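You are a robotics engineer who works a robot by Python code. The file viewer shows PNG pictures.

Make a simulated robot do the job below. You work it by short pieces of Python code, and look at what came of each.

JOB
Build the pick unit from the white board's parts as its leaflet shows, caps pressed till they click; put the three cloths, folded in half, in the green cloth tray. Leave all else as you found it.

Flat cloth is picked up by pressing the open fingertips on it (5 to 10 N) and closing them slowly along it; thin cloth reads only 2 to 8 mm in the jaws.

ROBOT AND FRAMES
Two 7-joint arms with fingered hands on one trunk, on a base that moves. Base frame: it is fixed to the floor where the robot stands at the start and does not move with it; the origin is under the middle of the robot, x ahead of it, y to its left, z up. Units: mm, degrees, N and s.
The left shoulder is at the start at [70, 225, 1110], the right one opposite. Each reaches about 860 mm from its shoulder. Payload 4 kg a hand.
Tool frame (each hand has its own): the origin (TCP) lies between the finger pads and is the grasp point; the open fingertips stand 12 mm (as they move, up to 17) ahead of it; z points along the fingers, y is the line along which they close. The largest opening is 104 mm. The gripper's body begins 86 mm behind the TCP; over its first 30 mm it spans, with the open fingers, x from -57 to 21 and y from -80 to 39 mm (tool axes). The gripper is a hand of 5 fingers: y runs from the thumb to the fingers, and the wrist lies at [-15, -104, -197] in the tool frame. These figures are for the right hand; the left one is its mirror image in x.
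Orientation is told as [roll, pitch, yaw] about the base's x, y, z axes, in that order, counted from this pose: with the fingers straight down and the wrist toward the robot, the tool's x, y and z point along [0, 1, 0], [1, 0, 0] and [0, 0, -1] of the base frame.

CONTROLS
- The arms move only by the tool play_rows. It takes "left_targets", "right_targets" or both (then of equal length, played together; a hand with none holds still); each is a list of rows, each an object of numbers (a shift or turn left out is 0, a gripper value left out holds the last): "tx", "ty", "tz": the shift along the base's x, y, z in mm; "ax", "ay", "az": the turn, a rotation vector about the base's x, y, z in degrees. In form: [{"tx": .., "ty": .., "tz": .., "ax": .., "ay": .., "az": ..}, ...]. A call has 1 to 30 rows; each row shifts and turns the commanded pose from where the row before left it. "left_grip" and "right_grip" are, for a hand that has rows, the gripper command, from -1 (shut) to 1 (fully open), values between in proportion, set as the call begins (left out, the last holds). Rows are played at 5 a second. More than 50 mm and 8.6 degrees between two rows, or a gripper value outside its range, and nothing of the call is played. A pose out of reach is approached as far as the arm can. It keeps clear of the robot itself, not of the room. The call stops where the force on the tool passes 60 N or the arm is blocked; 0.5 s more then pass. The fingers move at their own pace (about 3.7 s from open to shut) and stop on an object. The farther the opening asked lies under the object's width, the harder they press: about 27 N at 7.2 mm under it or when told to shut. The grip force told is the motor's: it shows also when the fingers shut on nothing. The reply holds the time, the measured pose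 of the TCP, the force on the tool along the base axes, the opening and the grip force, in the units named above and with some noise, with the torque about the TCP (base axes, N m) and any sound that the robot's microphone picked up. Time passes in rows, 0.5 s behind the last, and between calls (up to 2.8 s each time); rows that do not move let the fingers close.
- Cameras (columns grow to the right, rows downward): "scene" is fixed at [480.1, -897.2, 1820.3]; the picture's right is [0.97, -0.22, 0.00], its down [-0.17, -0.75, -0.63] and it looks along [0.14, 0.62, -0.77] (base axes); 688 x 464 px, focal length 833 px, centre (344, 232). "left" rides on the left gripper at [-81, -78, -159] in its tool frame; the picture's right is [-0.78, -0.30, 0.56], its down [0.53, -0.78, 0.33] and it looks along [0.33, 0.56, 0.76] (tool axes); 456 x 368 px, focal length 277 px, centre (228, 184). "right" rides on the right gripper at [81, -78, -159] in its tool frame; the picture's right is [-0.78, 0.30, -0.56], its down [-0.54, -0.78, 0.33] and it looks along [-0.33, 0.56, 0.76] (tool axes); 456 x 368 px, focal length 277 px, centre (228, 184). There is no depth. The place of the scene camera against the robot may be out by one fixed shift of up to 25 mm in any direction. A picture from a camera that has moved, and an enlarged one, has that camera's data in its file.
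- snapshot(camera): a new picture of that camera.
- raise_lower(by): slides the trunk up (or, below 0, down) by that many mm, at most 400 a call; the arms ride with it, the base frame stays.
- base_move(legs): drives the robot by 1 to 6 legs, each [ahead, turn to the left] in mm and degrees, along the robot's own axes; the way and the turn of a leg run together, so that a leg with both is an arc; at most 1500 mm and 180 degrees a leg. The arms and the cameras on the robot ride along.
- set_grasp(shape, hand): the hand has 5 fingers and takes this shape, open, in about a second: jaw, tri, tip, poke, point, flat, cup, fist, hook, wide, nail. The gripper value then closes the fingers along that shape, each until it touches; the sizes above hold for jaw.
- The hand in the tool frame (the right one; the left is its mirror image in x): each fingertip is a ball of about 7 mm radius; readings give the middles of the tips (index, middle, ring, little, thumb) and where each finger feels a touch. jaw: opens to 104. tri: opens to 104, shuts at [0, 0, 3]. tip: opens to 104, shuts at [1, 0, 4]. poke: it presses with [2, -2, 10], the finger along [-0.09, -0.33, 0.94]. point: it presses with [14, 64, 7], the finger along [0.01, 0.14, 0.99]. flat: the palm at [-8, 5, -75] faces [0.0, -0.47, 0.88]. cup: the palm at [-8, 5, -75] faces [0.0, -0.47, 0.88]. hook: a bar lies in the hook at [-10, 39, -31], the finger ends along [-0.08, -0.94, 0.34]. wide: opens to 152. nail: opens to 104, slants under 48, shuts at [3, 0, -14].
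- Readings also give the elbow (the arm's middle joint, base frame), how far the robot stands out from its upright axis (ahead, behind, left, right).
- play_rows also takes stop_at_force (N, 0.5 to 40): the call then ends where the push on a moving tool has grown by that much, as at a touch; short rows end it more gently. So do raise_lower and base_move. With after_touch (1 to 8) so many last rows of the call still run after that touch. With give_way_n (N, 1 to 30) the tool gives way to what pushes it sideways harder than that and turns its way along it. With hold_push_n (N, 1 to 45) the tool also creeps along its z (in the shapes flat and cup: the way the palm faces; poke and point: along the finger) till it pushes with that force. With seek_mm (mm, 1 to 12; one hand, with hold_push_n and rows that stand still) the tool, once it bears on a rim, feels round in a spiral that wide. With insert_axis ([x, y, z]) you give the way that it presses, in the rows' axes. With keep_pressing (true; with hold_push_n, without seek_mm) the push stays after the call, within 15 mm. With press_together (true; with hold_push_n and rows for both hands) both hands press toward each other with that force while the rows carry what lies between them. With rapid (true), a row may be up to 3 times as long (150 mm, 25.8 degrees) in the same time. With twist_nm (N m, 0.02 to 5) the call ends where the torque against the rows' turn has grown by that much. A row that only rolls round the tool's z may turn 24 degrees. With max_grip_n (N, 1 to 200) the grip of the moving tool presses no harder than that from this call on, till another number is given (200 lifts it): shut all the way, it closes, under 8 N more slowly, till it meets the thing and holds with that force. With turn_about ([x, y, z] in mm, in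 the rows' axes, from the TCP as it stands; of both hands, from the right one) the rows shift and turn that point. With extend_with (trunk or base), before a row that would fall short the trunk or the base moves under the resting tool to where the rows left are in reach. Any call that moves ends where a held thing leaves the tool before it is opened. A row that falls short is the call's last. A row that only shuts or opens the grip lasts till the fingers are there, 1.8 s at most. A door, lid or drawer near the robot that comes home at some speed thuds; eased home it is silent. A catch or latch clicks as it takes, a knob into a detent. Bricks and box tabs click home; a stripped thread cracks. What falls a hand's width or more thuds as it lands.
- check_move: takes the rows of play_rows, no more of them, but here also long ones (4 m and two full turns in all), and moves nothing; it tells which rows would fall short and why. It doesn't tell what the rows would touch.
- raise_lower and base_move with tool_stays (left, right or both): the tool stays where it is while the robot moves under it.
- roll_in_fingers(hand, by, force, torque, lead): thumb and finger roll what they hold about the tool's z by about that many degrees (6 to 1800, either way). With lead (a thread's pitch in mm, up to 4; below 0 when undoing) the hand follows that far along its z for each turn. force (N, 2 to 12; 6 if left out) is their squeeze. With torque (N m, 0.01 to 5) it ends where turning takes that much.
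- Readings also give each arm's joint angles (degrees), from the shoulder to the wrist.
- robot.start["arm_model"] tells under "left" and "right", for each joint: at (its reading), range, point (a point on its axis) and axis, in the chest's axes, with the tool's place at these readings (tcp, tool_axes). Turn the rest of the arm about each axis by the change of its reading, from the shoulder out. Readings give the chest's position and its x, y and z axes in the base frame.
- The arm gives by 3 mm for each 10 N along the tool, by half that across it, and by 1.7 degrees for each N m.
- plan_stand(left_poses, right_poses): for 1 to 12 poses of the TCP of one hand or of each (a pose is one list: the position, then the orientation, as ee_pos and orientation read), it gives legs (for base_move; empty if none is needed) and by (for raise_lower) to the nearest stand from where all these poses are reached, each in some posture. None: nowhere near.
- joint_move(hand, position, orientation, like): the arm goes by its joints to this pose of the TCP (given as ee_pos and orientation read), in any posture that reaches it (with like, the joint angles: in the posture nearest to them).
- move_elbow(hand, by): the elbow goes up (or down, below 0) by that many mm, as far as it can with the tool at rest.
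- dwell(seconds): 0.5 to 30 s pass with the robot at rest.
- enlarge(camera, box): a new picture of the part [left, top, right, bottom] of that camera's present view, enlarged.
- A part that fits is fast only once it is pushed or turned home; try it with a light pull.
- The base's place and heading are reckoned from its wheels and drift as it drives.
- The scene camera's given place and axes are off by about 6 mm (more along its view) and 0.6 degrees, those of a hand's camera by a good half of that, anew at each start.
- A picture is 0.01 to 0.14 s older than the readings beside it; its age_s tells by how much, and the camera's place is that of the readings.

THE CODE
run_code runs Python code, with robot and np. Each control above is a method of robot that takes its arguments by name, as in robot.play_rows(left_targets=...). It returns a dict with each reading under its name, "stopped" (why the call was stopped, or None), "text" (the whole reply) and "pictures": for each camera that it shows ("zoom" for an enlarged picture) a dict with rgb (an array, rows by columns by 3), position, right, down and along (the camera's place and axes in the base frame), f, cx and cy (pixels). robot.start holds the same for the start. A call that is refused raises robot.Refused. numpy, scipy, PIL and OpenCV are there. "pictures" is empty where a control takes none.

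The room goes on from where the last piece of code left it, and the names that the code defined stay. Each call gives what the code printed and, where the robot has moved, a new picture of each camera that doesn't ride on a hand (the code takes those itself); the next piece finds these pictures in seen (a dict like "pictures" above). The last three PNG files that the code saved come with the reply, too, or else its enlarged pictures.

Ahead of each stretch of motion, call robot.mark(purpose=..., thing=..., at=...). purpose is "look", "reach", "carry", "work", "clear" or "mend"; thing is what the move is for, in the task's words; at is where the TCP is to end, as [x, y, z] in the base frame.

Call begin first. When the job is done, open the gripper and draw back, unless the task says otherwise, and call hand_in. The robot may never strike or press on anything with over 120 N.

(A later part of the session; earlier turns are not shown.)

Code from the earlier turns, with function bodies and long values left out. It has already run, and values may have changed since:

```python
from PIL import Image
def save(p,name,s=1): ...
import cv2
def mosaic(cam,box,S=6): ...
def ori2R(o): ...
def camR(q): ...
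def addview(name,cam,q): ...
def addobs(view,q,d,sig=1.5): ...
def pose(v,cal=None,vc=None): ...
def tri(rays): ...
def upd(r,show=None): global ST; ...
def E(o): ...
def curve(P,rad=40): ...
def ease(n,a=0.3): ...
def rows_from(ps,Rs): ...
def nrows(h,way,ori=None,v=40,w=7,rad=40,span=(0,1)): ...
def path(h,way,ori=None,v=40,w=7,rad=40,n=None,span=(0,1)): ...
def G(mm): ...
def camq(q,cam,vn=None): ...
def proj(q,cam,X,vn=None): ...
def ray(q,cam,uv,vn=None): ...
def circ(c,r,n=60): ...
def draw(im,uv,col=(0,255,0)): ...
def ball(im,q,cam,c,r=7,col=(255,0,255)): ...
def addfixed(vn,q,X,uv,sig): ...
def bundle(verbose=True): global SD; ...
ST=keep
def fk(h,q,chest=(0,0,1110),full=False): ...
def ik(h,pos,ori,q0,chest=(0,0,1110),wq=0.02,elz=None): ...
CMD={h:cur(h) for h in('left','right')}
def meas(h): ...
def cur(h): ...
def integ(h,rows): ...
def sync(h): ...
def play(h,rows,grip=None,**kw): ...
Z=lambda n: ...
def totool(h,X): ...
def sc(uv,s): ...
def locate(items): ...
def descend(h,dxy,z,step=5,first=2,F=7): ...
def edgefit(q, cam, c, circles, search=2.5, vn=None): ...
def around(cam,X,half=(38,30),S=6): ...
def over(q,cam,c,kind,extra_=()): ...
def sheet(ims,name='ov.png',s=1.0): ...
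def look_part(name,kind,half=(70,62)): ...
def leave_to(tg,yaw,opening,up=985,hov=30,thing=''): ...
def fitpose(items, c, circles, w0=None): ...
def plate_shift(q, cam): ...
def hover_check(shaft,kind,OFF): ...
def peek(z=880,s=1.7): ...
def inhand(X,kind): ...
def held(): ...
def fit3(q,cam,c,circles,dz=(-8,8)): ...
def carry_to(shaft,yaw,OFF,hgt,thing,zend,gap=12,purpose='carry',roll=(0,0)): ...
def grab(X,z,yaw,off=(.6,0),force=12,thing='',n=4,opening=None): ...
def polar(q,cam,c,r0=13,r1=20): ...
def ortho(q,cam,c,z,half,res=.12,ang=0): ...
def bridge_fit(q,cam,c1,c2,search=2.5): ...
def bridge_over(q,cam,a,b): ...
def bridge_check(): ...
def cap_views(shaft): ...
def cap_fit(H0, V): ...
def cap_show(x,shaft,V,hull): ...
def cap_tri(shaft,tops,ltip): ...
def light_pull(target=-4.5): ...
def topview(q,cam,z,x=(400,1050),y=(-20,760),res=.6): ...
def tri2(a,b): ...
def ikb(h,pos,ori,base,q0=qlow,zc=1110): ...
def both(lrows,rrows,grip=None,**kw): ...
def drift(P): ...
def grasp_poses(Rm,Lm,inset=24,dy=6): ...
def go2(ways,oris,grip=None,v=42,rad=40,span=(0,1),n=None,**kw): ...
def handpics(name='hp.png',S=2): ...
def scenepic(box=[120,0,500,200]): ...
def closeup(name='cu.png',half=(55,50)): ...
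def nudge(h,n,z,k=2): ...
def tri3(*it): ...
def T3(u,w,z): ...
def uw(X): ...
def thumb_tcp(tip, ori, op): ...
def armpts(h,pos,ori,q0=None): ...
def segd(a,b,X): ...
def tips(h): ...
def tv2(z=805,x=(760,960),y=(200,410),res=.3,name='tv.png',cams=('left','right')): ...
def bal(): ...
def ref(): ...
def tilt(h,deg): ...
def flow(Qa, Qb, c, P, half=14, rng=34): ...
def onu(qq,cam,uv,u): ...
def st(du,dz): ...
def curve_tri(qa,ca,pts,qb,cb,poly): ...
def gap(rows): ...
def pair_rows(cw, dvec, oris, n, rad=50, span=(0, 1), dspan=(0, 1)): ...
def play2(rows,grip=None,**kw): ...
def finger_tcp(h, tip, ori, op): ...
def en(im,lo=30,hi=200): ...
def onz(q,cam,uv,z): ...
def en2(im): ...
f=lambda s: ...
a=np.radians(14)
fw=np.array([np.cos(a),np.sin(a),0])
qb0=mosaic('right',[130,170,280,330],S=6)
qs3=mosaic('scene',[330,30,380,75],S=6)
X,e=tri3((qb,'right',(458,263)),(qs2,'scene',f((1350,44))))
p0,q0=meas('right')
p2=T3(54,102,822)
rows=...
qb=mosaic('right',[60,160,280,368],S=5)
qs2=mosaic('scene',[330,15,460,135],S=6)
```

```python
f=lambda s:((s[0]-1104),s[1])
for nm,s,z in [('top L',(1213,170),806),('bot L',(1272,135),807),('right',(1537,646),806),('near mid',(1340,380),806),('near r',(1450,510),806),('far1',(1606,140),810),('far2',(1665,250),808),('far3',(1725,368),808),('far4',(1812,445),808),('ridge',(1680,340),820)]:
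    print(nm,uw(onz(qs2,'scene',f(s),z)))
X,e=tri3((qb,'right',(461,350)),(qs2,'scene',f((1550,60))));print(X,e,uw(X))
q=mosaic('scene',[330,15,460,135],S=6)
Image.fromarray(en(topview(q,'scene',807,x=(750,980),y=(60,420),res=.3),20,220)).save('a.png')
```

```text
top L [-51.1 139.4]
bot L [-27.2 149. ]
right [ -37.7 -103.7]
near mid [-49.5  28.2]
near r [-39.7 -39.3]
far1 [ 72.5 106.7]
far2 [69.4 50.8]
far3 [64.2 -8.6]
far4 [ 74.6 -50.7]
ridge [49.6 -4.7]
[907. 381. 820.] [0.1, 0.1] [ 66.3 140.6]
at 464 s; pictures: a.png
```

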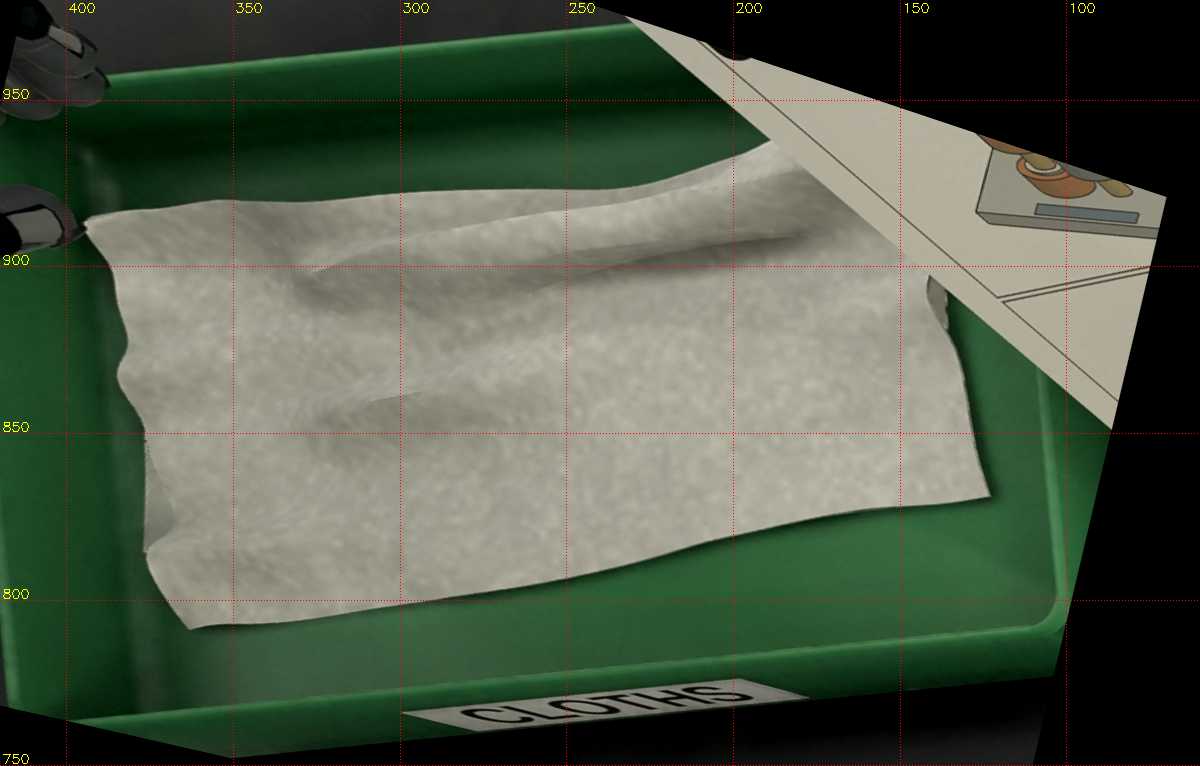

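```python
GP,ang=grasp_poses((584.0,407),(599.5,651),inset=22,dy=6.5);print(GP,ang)
ways={'left':[[*GP['left'][0],860],[*GP['left'][0],817]],'right':[[890,348,905],[680,415,905],[*GP['right'][0],865],[*GP['right'][0],817]]}
oris={h:[0,-1.2,GP[h][1]] for h in GP}
robot.mark(purpose="reach",thing="blue cloth, both ends of its middle line",at=[float(v) for v in (*GP['right'][0].round(),812)])
for h in GP: CMD[h]=meas(h)
r=go2(ways,oris,G(35),v=40,rad=40,span=(0.05,.8),stop_at_force=None) if False else go2(ways,oris,G(35),v=40,rad=40,span=(0.05,.8))
for h in GP: print(tips(h)[[0,1,4]])
tv2(z=803,x=(440,720),y=(380,700),res=.35)
```

```text
{'right': (array([585.39, 428.96]), np.float64(2.865193105934466)), 'left': (array([598.11, 629.04]), np.float64(-10.134806894065534))} -3.634806894065534
left pos [598.1, 628.7, 816.8] ori [0.0, -1.3, -9.8] F [0.7, -0.7, 1.4] M [0.25, 0.33, -0.04] open 33.8 gf 0.0
right pos [585.2, 429.1, 817.5] ori [0.0, -1.2, 2.5] F [0.1, 0.1, 0.5] M [0.06, 0.11, -0.1] open 33.4 gf 0.0
  > left joints allow a turn about the tool's z of: [210.0, -120.0]
  > right joints allow a turn about the tool's z of: [80.0, -80.0]
[[609.9 436.1 813.8]
 [610.7 418.5 814. ]
 [559.3 428.3 813.9]]
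[[620.3 618.6 813.3]
 [624.8 635.4 813.3]
 [573.6 633.9 812.4]]
at 468 s; pictures: scene, tv.png
```

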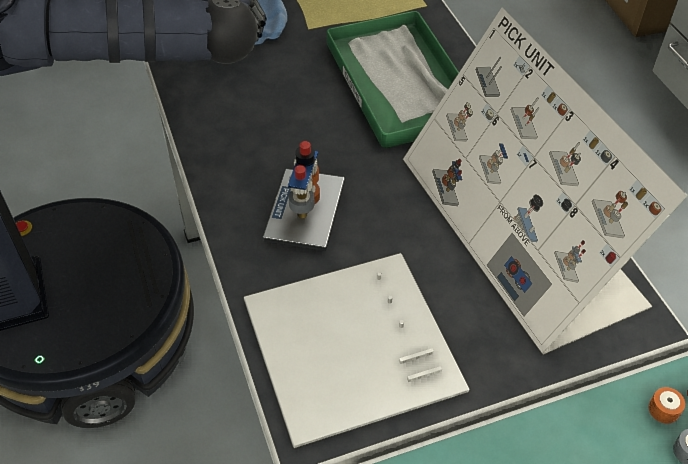

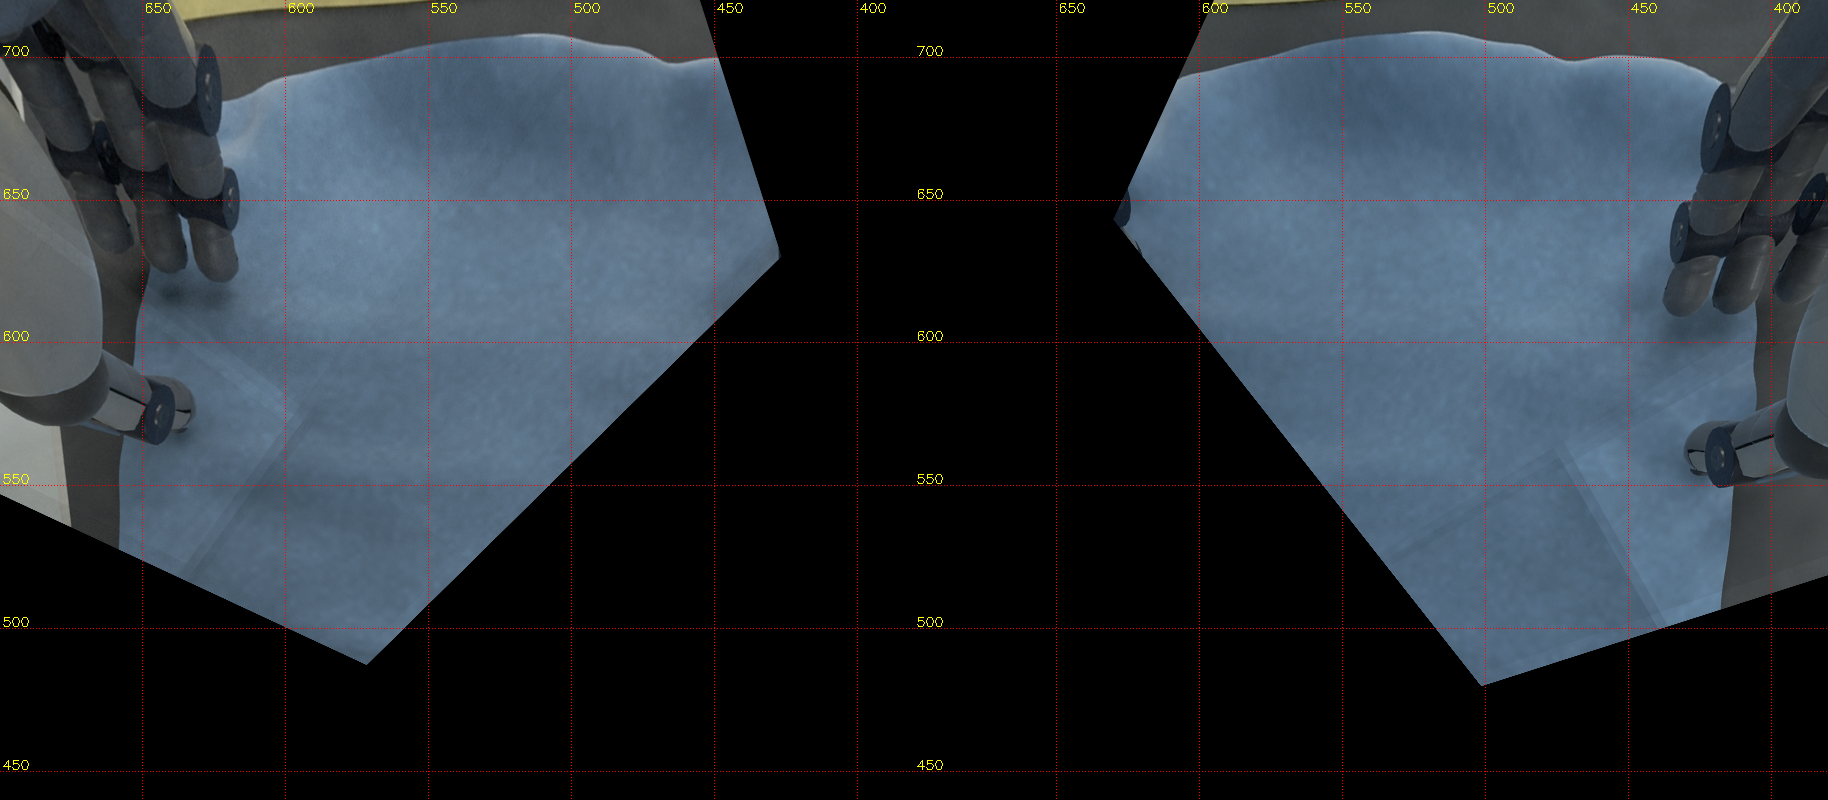

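```python
F0={h:np.array(ST[h+'_ft_force']) for h in GP};M0={h:np.array(ST[h+'_moment']) for h in GP}
robot.mark(purpose="work",thing="blue cloth, pinched up on its middle line",at=[float(v) for v in (*GP['right'][0].round(),811)])
r=both([{'tz':-2.0},{'tz':-2.0}]+Z(3),[{'tz':-2.3},{'tz':-2.3}]+Z(3),hold_push_n=8)
bal()
for h in GP: print(tips(h)[[0,1,4]])
```

```text
left pos [597.8, 628.7, 812.8] ori [0.0, -1.2, -9.9] F [2.2, 0.2, 8.5] M [0.28, 0.65, -0.12] open 33.4 gf 0.1
right pos [585.4, 429.5, 812.8] ori [0.1, -1.0, 2.5] F [0.5, 0.3, 9.1] M [-0.17, 0.35, 0.09] open 34.6 gf 0.0
  > left_mean force: [1.88, -0.52, 7.85]
  > left_touch: [-, -, -, -, [-2.5, -28.2, 12.9]]
  > right_mean force: [0.08, 0.57, 9.94]
  > left joints allow a turn about the tool's z of: [210.0, -120.0]
  > right joints allow a turn about the tool's z of: [80.0, -70.0]
Fz, centre of load ahead/left: {'right': (8.6, -30, -26), 'left': (7.1, -47, -6)}
[[610.1 436.5 809. ]
 [610.1 419.2 810.5]
 [559.5 428.7 809.2]]
[[620.  618.5 809.3]
 [624.5 635.3 809.2]
 [573.3 634.  808.5]]
at 469 s; pictures: scene
```

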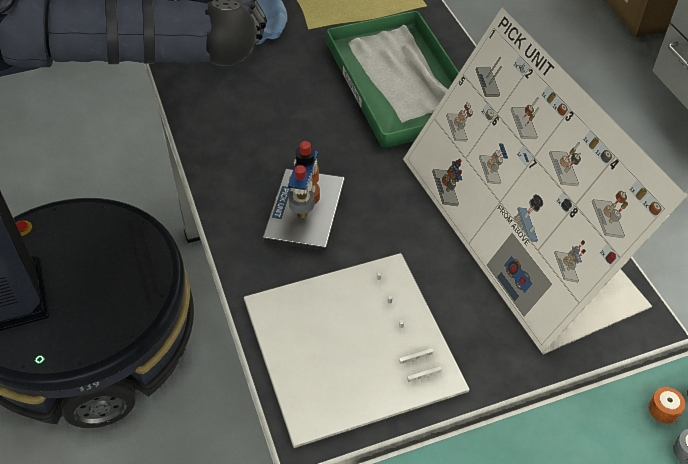

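```python
r=both(Z(9),Z(9),-1,hold_push_n=9,max_grip_n=16)
c0=[mosaic(h,[130,170,330,330],S=4)['rgb'] for h in ('left','right')]
sheet([en(i,0,170) for i in c0],'b.png')
for h in GP: print(tips(h)[[0,1,4]])
```

```text
left pos [596.5, 627.3, 812.6] ori [-0.1, -1.5, -9.9] F [-3.7, -3.8, 10.5] M [0.37, 0.16, 0.09] open 0.0 gf 16.0
right pos [583.4, 429.9, 811.9] ori [0.2, -1.2, 2.5] F [1.0, 3.6, 7.9] M [-0.31, 0.63, -0.08] open 0.0 gf 16.4
  > left_mean force: [-3.4, -3.71, 8.11]
  > right_mean force: [0.22, 3.58, 8.89]
  > left joints allow a turn about the tool's z of: [210.0, -120.0]
  > right joints allow a turn about the tool's z of: [80.0, -70.0]
[[581.6 433.2 810.5]
 [583.8 418.  809.5]
 [569.3 429.3 809.6]]
[[597.1 625.6 808.9]
 [596.8 639.4 808.9]
 [589.6 630.5 809.8]]
at 473 s; pictures: scene, b.png
```

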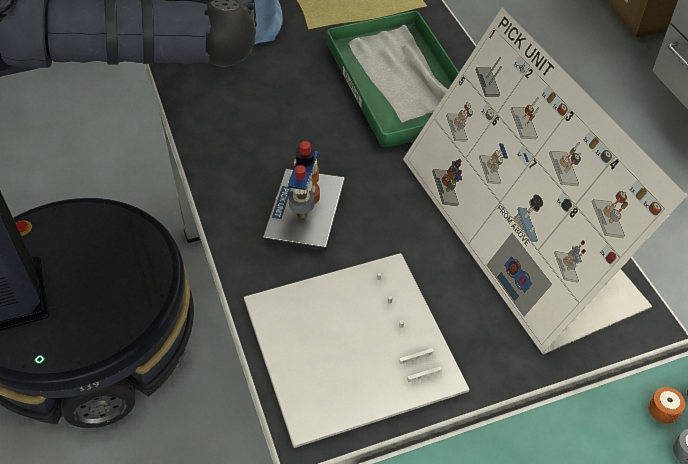

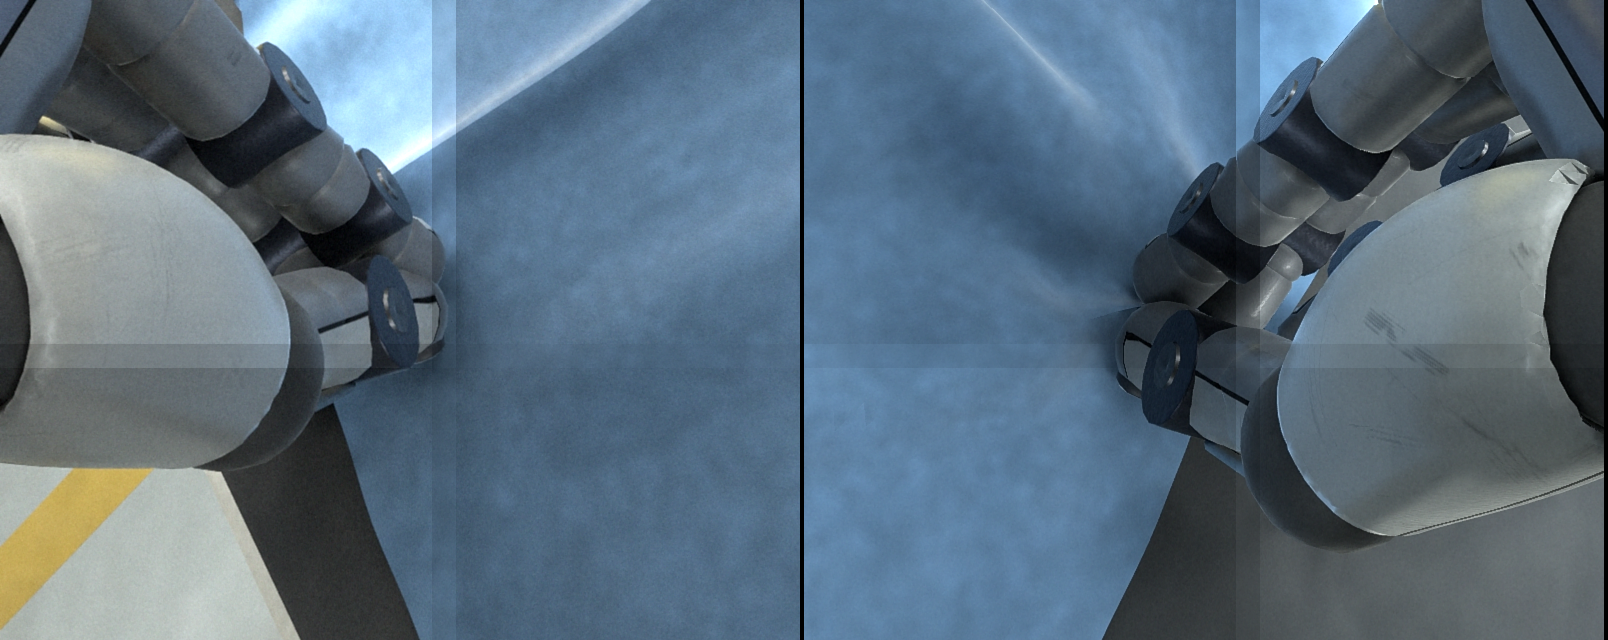

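```python
handpics(); tv2(z=803,x=(440,730),y=(380,700),res=.35)
print(ST['left_fingertips'],ST['right_fingertips'])
```

```text
[[-1.6, 0.8, 3.7], [12.0, -1.9, 3.6], [26.6, -0.5, 0.2], [42.3, 1.9, -13.1], [2.0, -7.4, 2.6]] [[3.4, -1.7, 1.4], [-11.9, -0.2, 2.4], [-28.3, 0.6, 1.0], [-42.4, 0.9, -12.1], [0.0, -14.2, 2.0]]
at 473 s; pictures: hp.png, tv.png
```

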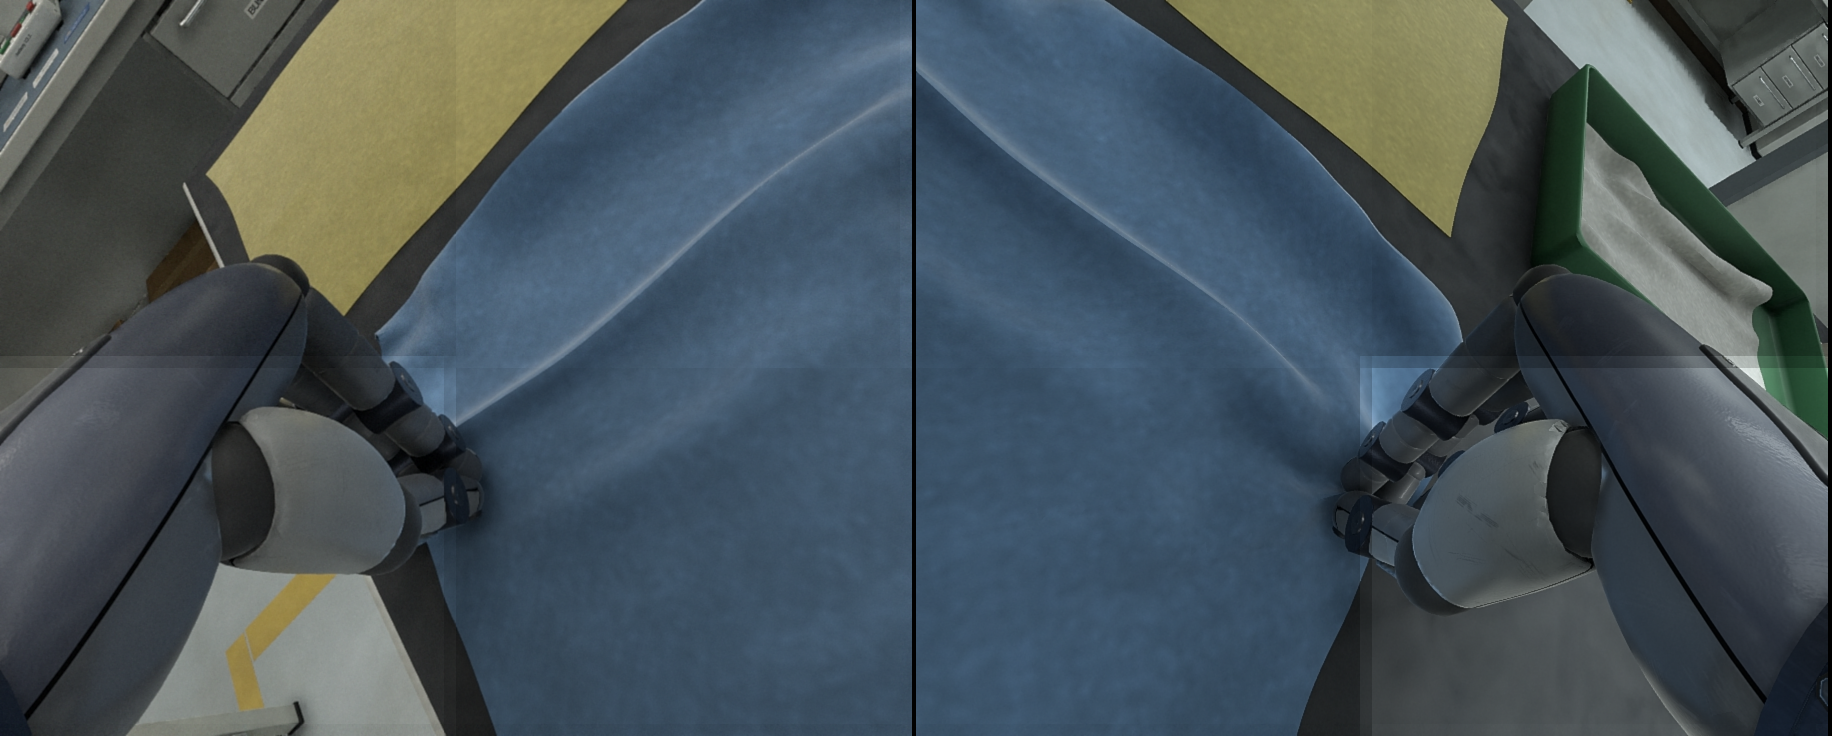

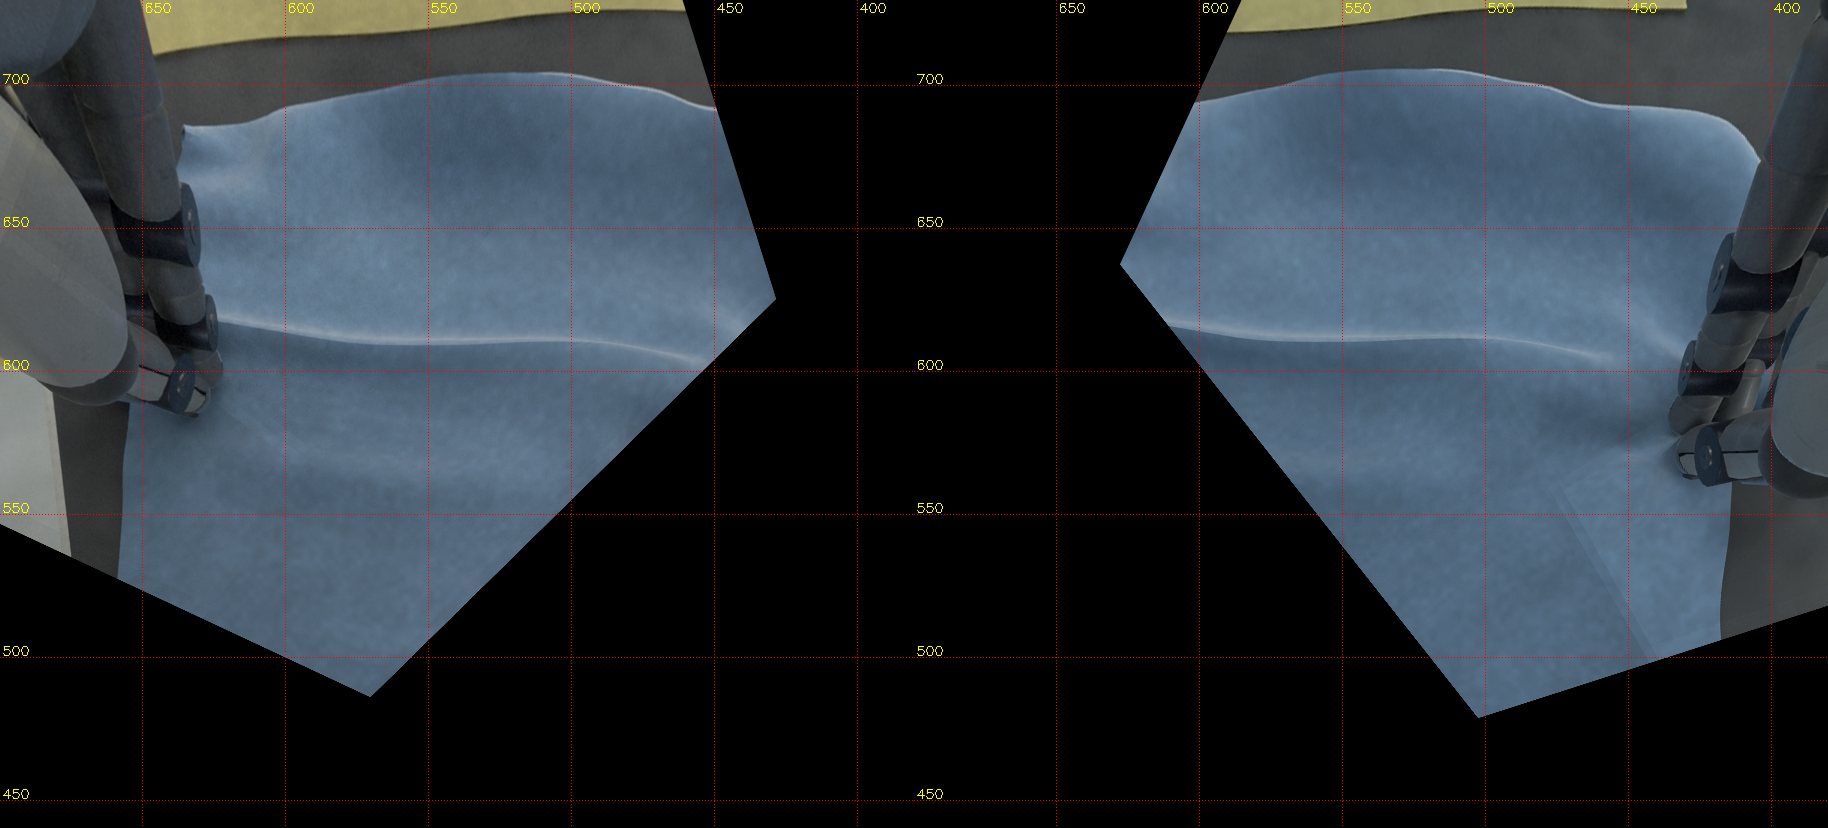

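```python
robot.mark(purpose="mend",thing="blue cloth, pinch missed its middle ridge",at=[590,429,840])
R0=ref()
rows=[{'tz':float(k*32)} for k in np.diff(ease(4))]
r=both(rows,rows)
handpics(); tv2(z=803,x=(440,730),y=(380,700),res=.35)
```

```text
left pos [597.8, 628.8, 839.3] ori [0.0, -1.3, -9.8] F [-0.2, -1.3, 0.6] M [0.55, 0.1, 0.05] open 0.0 gf 4.5
right pos [585.7, 428.7, 839.8] ori [0.0, -1.2, 2.4] F [0.5, 0.7, 0.1] M [-0.01, 0.0, -0.14] open 0.0 gf 15.7
  > left joints allow a turn about the tool's z of: [210.0, -120.0]
  > right joints allow a turn about the tool's z of: [80.0, -250.0]
at 476 s; pictures: scene, hp.png, tv.png
```

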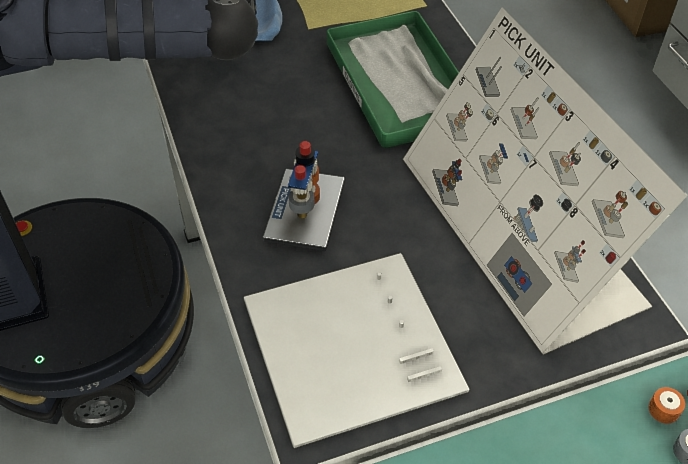

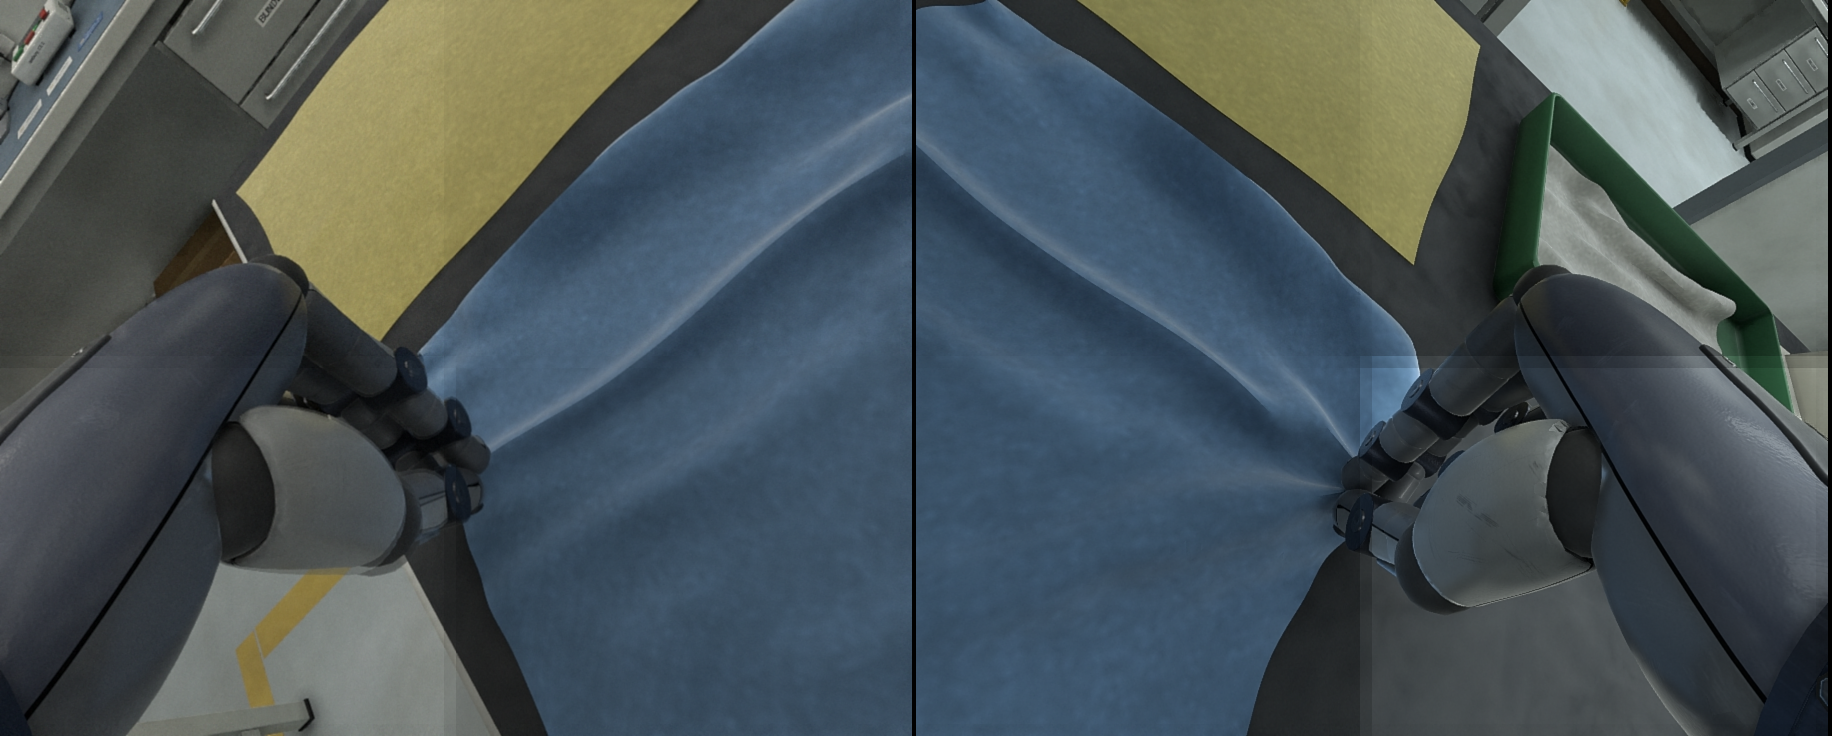

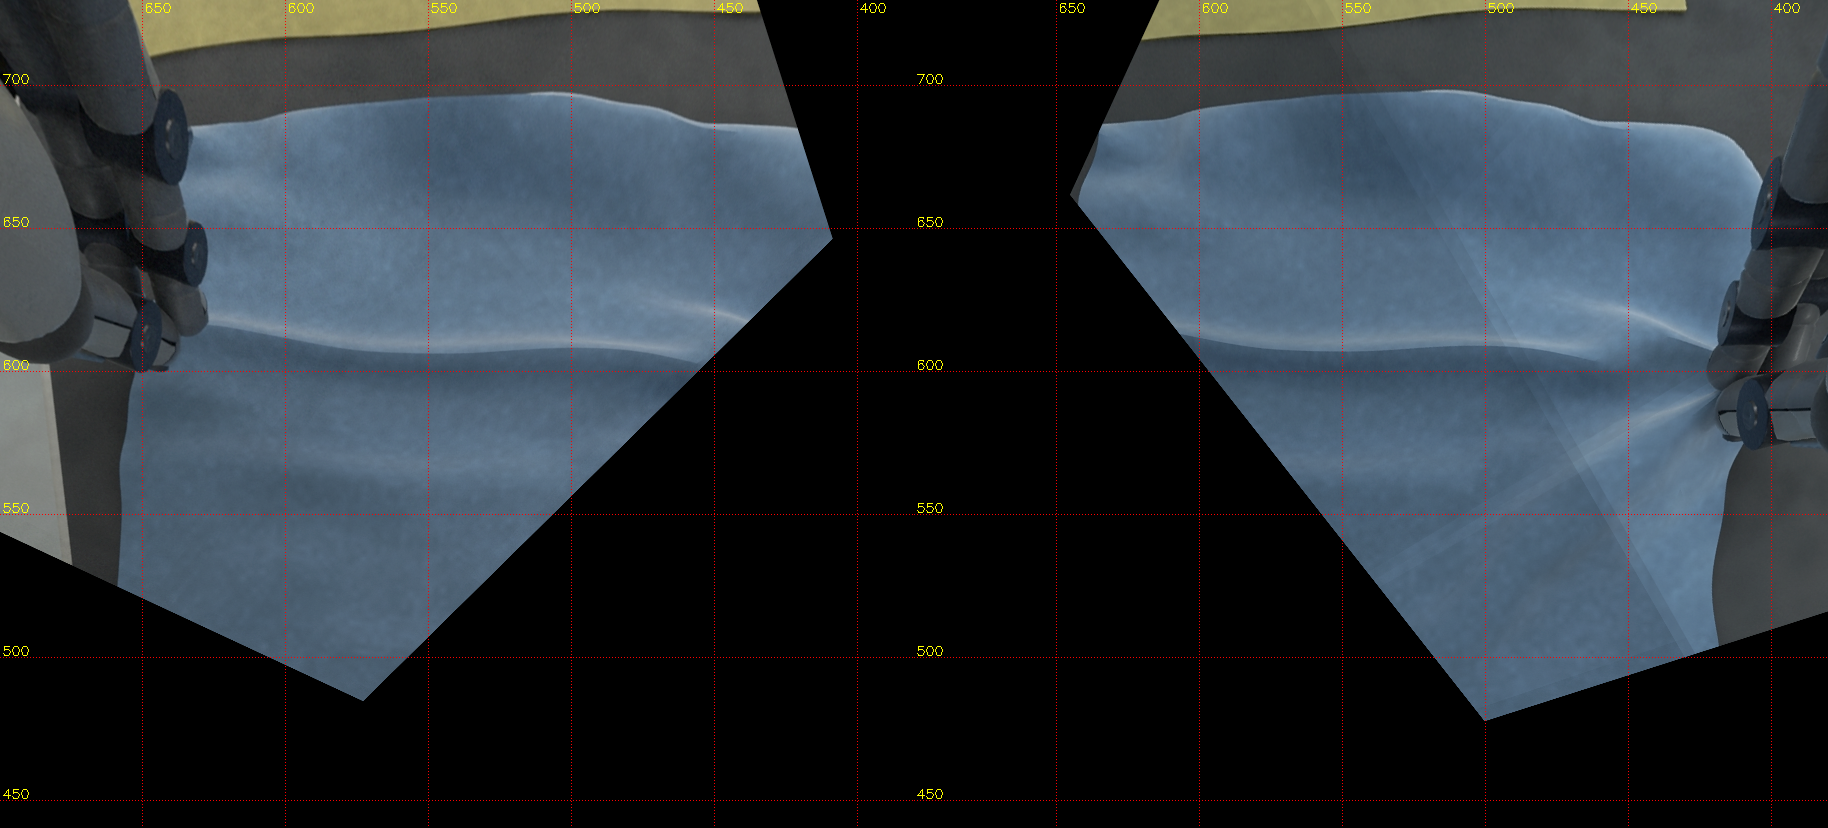

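```python
robot.mark(purpose="mend",thing="blue cloth, middle ridge taken anew",at=[596,429,832])
for h in GP: CMD[h]=meas(h)
e=np.diff(ease(6))
lr=[dict(tx=float(12*k),ty=float(-1*k),tz=float(-7*k),**tilt('left',.9*k)) for k in e]
rr=[dict(tx=float(11*k),tz=float(-7*k),**tilt('right',.8*k)) for k in e]
r=both(lr,rr,G(33))
handpics(); tv2(z=803,x=(440,730),y=(380,700),res=.35)
for h in GP: print(tips(h)[[0,1,4]])
```

```text
left pos [610.0, 628.2, 831.5] ori [0.0, -0.8, -9.8] F [-0.2, -1.9, 1.4] M [0.46, 0.12, 0.1] open 32.7 gf 0.2
right pos [596.4, 429.0, 832.3] ori [0.1, -0.6, 2.5] F [0.1, 2.3, 1.2] M [-0.31, 0.05, -0.14] open 33.4 gf 0.1
  > left joints allow a turn about the tool's z of: [200.0, -130.0]
  > right joints allow a turn about the tool's z of: [90.0, -240.0]
[[619.2 434.9 828. ]
 [620.5 419.1 829. ]
 [570.2 428.5 828.9]]
[[631.6 618.5 827.9]
 [635.8 634.6 827.7]
 [585.4 632.2 827.4]]
at 478 s; pictures: scene, hp.png, tv.png
```

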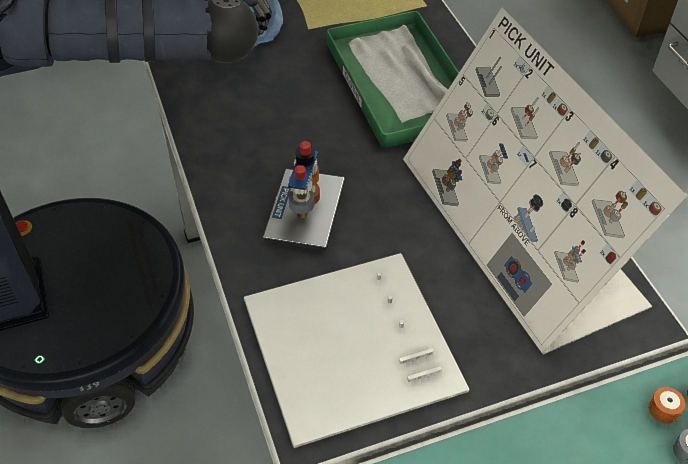

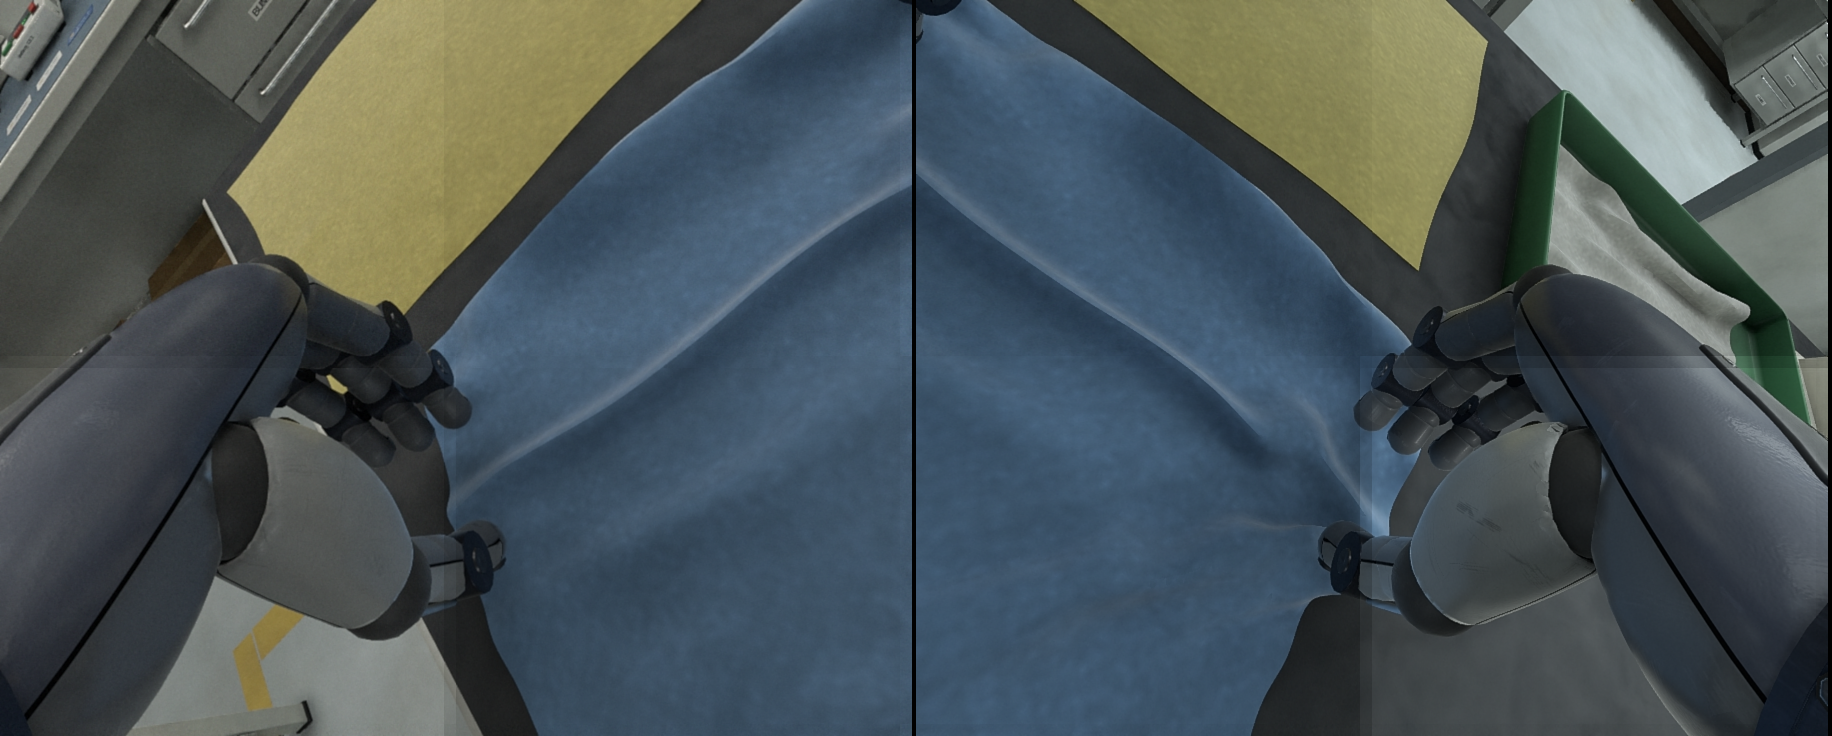

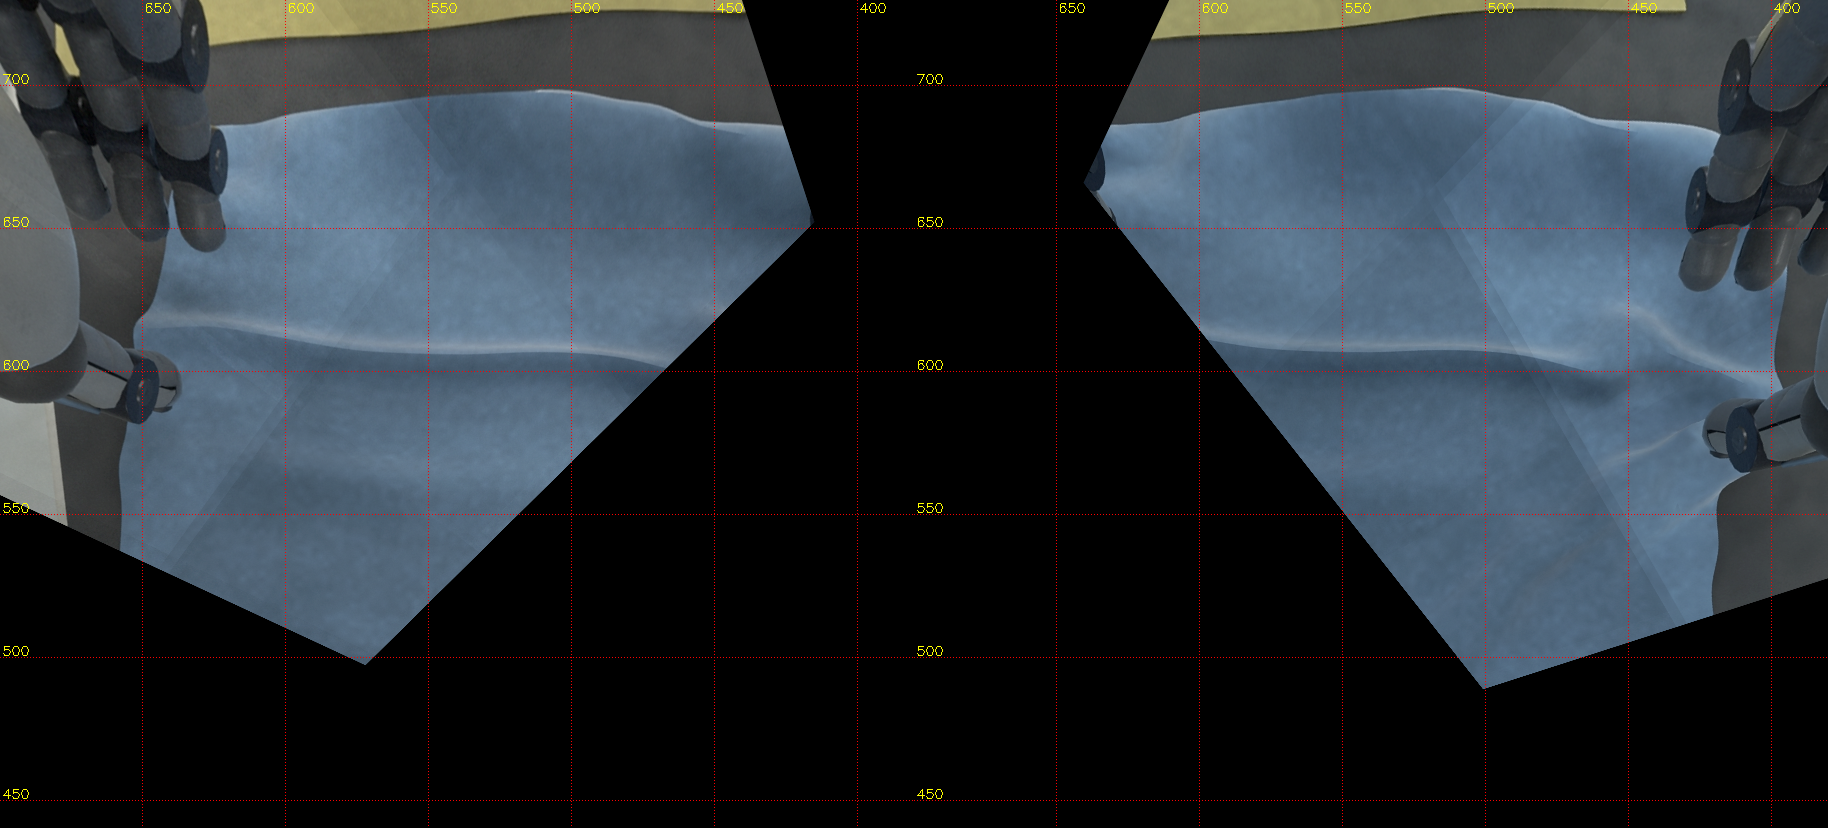

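```python
for h in GP: CMD[h]=meas(h)
e=np.diff(ease(5))
lr=[dict(tx=float(2*k),ty=float(-2*k),tz=float(-15.5*k),**tilt('left',.6*k)) for k in e]
rr=[dict(tx=float(-8*k),ty=float(-1.5*k),tz=float(-16.3*k),**tilt('right',.3*k)) for k in e]
print(robot.check_move(left_targets=lr,right_targets=rr)['text'].split('\n')[0])
r=both(lr,rr)
F0={h:np.array(ST[h+'_ft_force']) for h in GP};M0={h:np.array(ST[h+'_moment']) for h in GP}
r=both([{'tz':-2.0},{'tz':-1.5}]+Z(3),[{'tz':-2.0},{'tz':-1.5}]+Z(3),hold_push_n=8)
bal()
for h in GP: print(tips(h)[[0,1,4]],ST[h+'_fingertips'])
c0=[mosaic(h,[130,150,330,330],S=4)['rgb'] for h in ('left','right')]
sheet([en(i,0,170) for i in c0],'b.png');tv2(z=803,x=(500,730),y=(380,700),res=.35)
```

```text
every row is in reach
left pos [612.5, 625.9, 815.8] ori [0.0, 0.3, -9.8] F [0.6, -0.9, 1.8] M [0.3, 0.36, 0.06] open 32.7 gf 0.0
right pos [588.4, 428.0, 815.4] ori [0.2, -0.1, 2.5] F [0.5, -0.3, 0.8] M [0.12, 0.13, 0.14] open 33.4 gf 0.0
  > left joints allow a turn about the tool's z of: [200.0, -130.0]
  > right joints allow a turn about the tool's z of: [80.0, -240.0]
left pos [612.6, 626.1, 812.1] ori [0.0, -0.1, -9.7] F [0.6, -0.1, 8.2] M [0.32, 0.25, 0.05] open 34.2 gf 0.0
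right pos [588.3, 427.5, 812.1] ori [0.2, -0.2, 2.5] F [-0.4, 0.5, 6.5] M [-0.07, 0.05, -0.21] open 34.6 gf 0.0
  > left_mean force: [0.84, -0.22, 6.24]
  > left_touch: [-, -, -, -, [-2.4, -28.6, 12.3]]
  > right_mean force: [-0.79, 0.25, 7.95]
  > left joints allow a turn about the tool's z of: [200.0, -130.0]
  > right joints allow a turn about the tool's z of: [80.0, -70.0]
Fz, centre of load ahead/left: {'right': (5.7, 14, -36), 'left': (6.4, 17, 5)}
[[611.1 433.4 807.7]
 [612.9 417.8 807.5]
 [562.1 427.  808.9]] [[4.9, 23.0, 4.5], [-10.8, 24.1, 4.6], [-27.1, 23.5, -0.6], [-43.3, 26.3, -11.9], [0.6, -26.2, 3.1]]
[[634.2 616.4 808.2]
 [637.7 633.1 808.6]
 [587.9 630.1 808.3]] [[-5.9, 22.9, 3.9], [11.1, 23.6, 3.5], [26.7, 24.5, -0.3], [42.8, 25.4, -12.9], [-0.2, -25.0, 3.8]]
at 480 s; pictures: scene, b.png, tv.png
```

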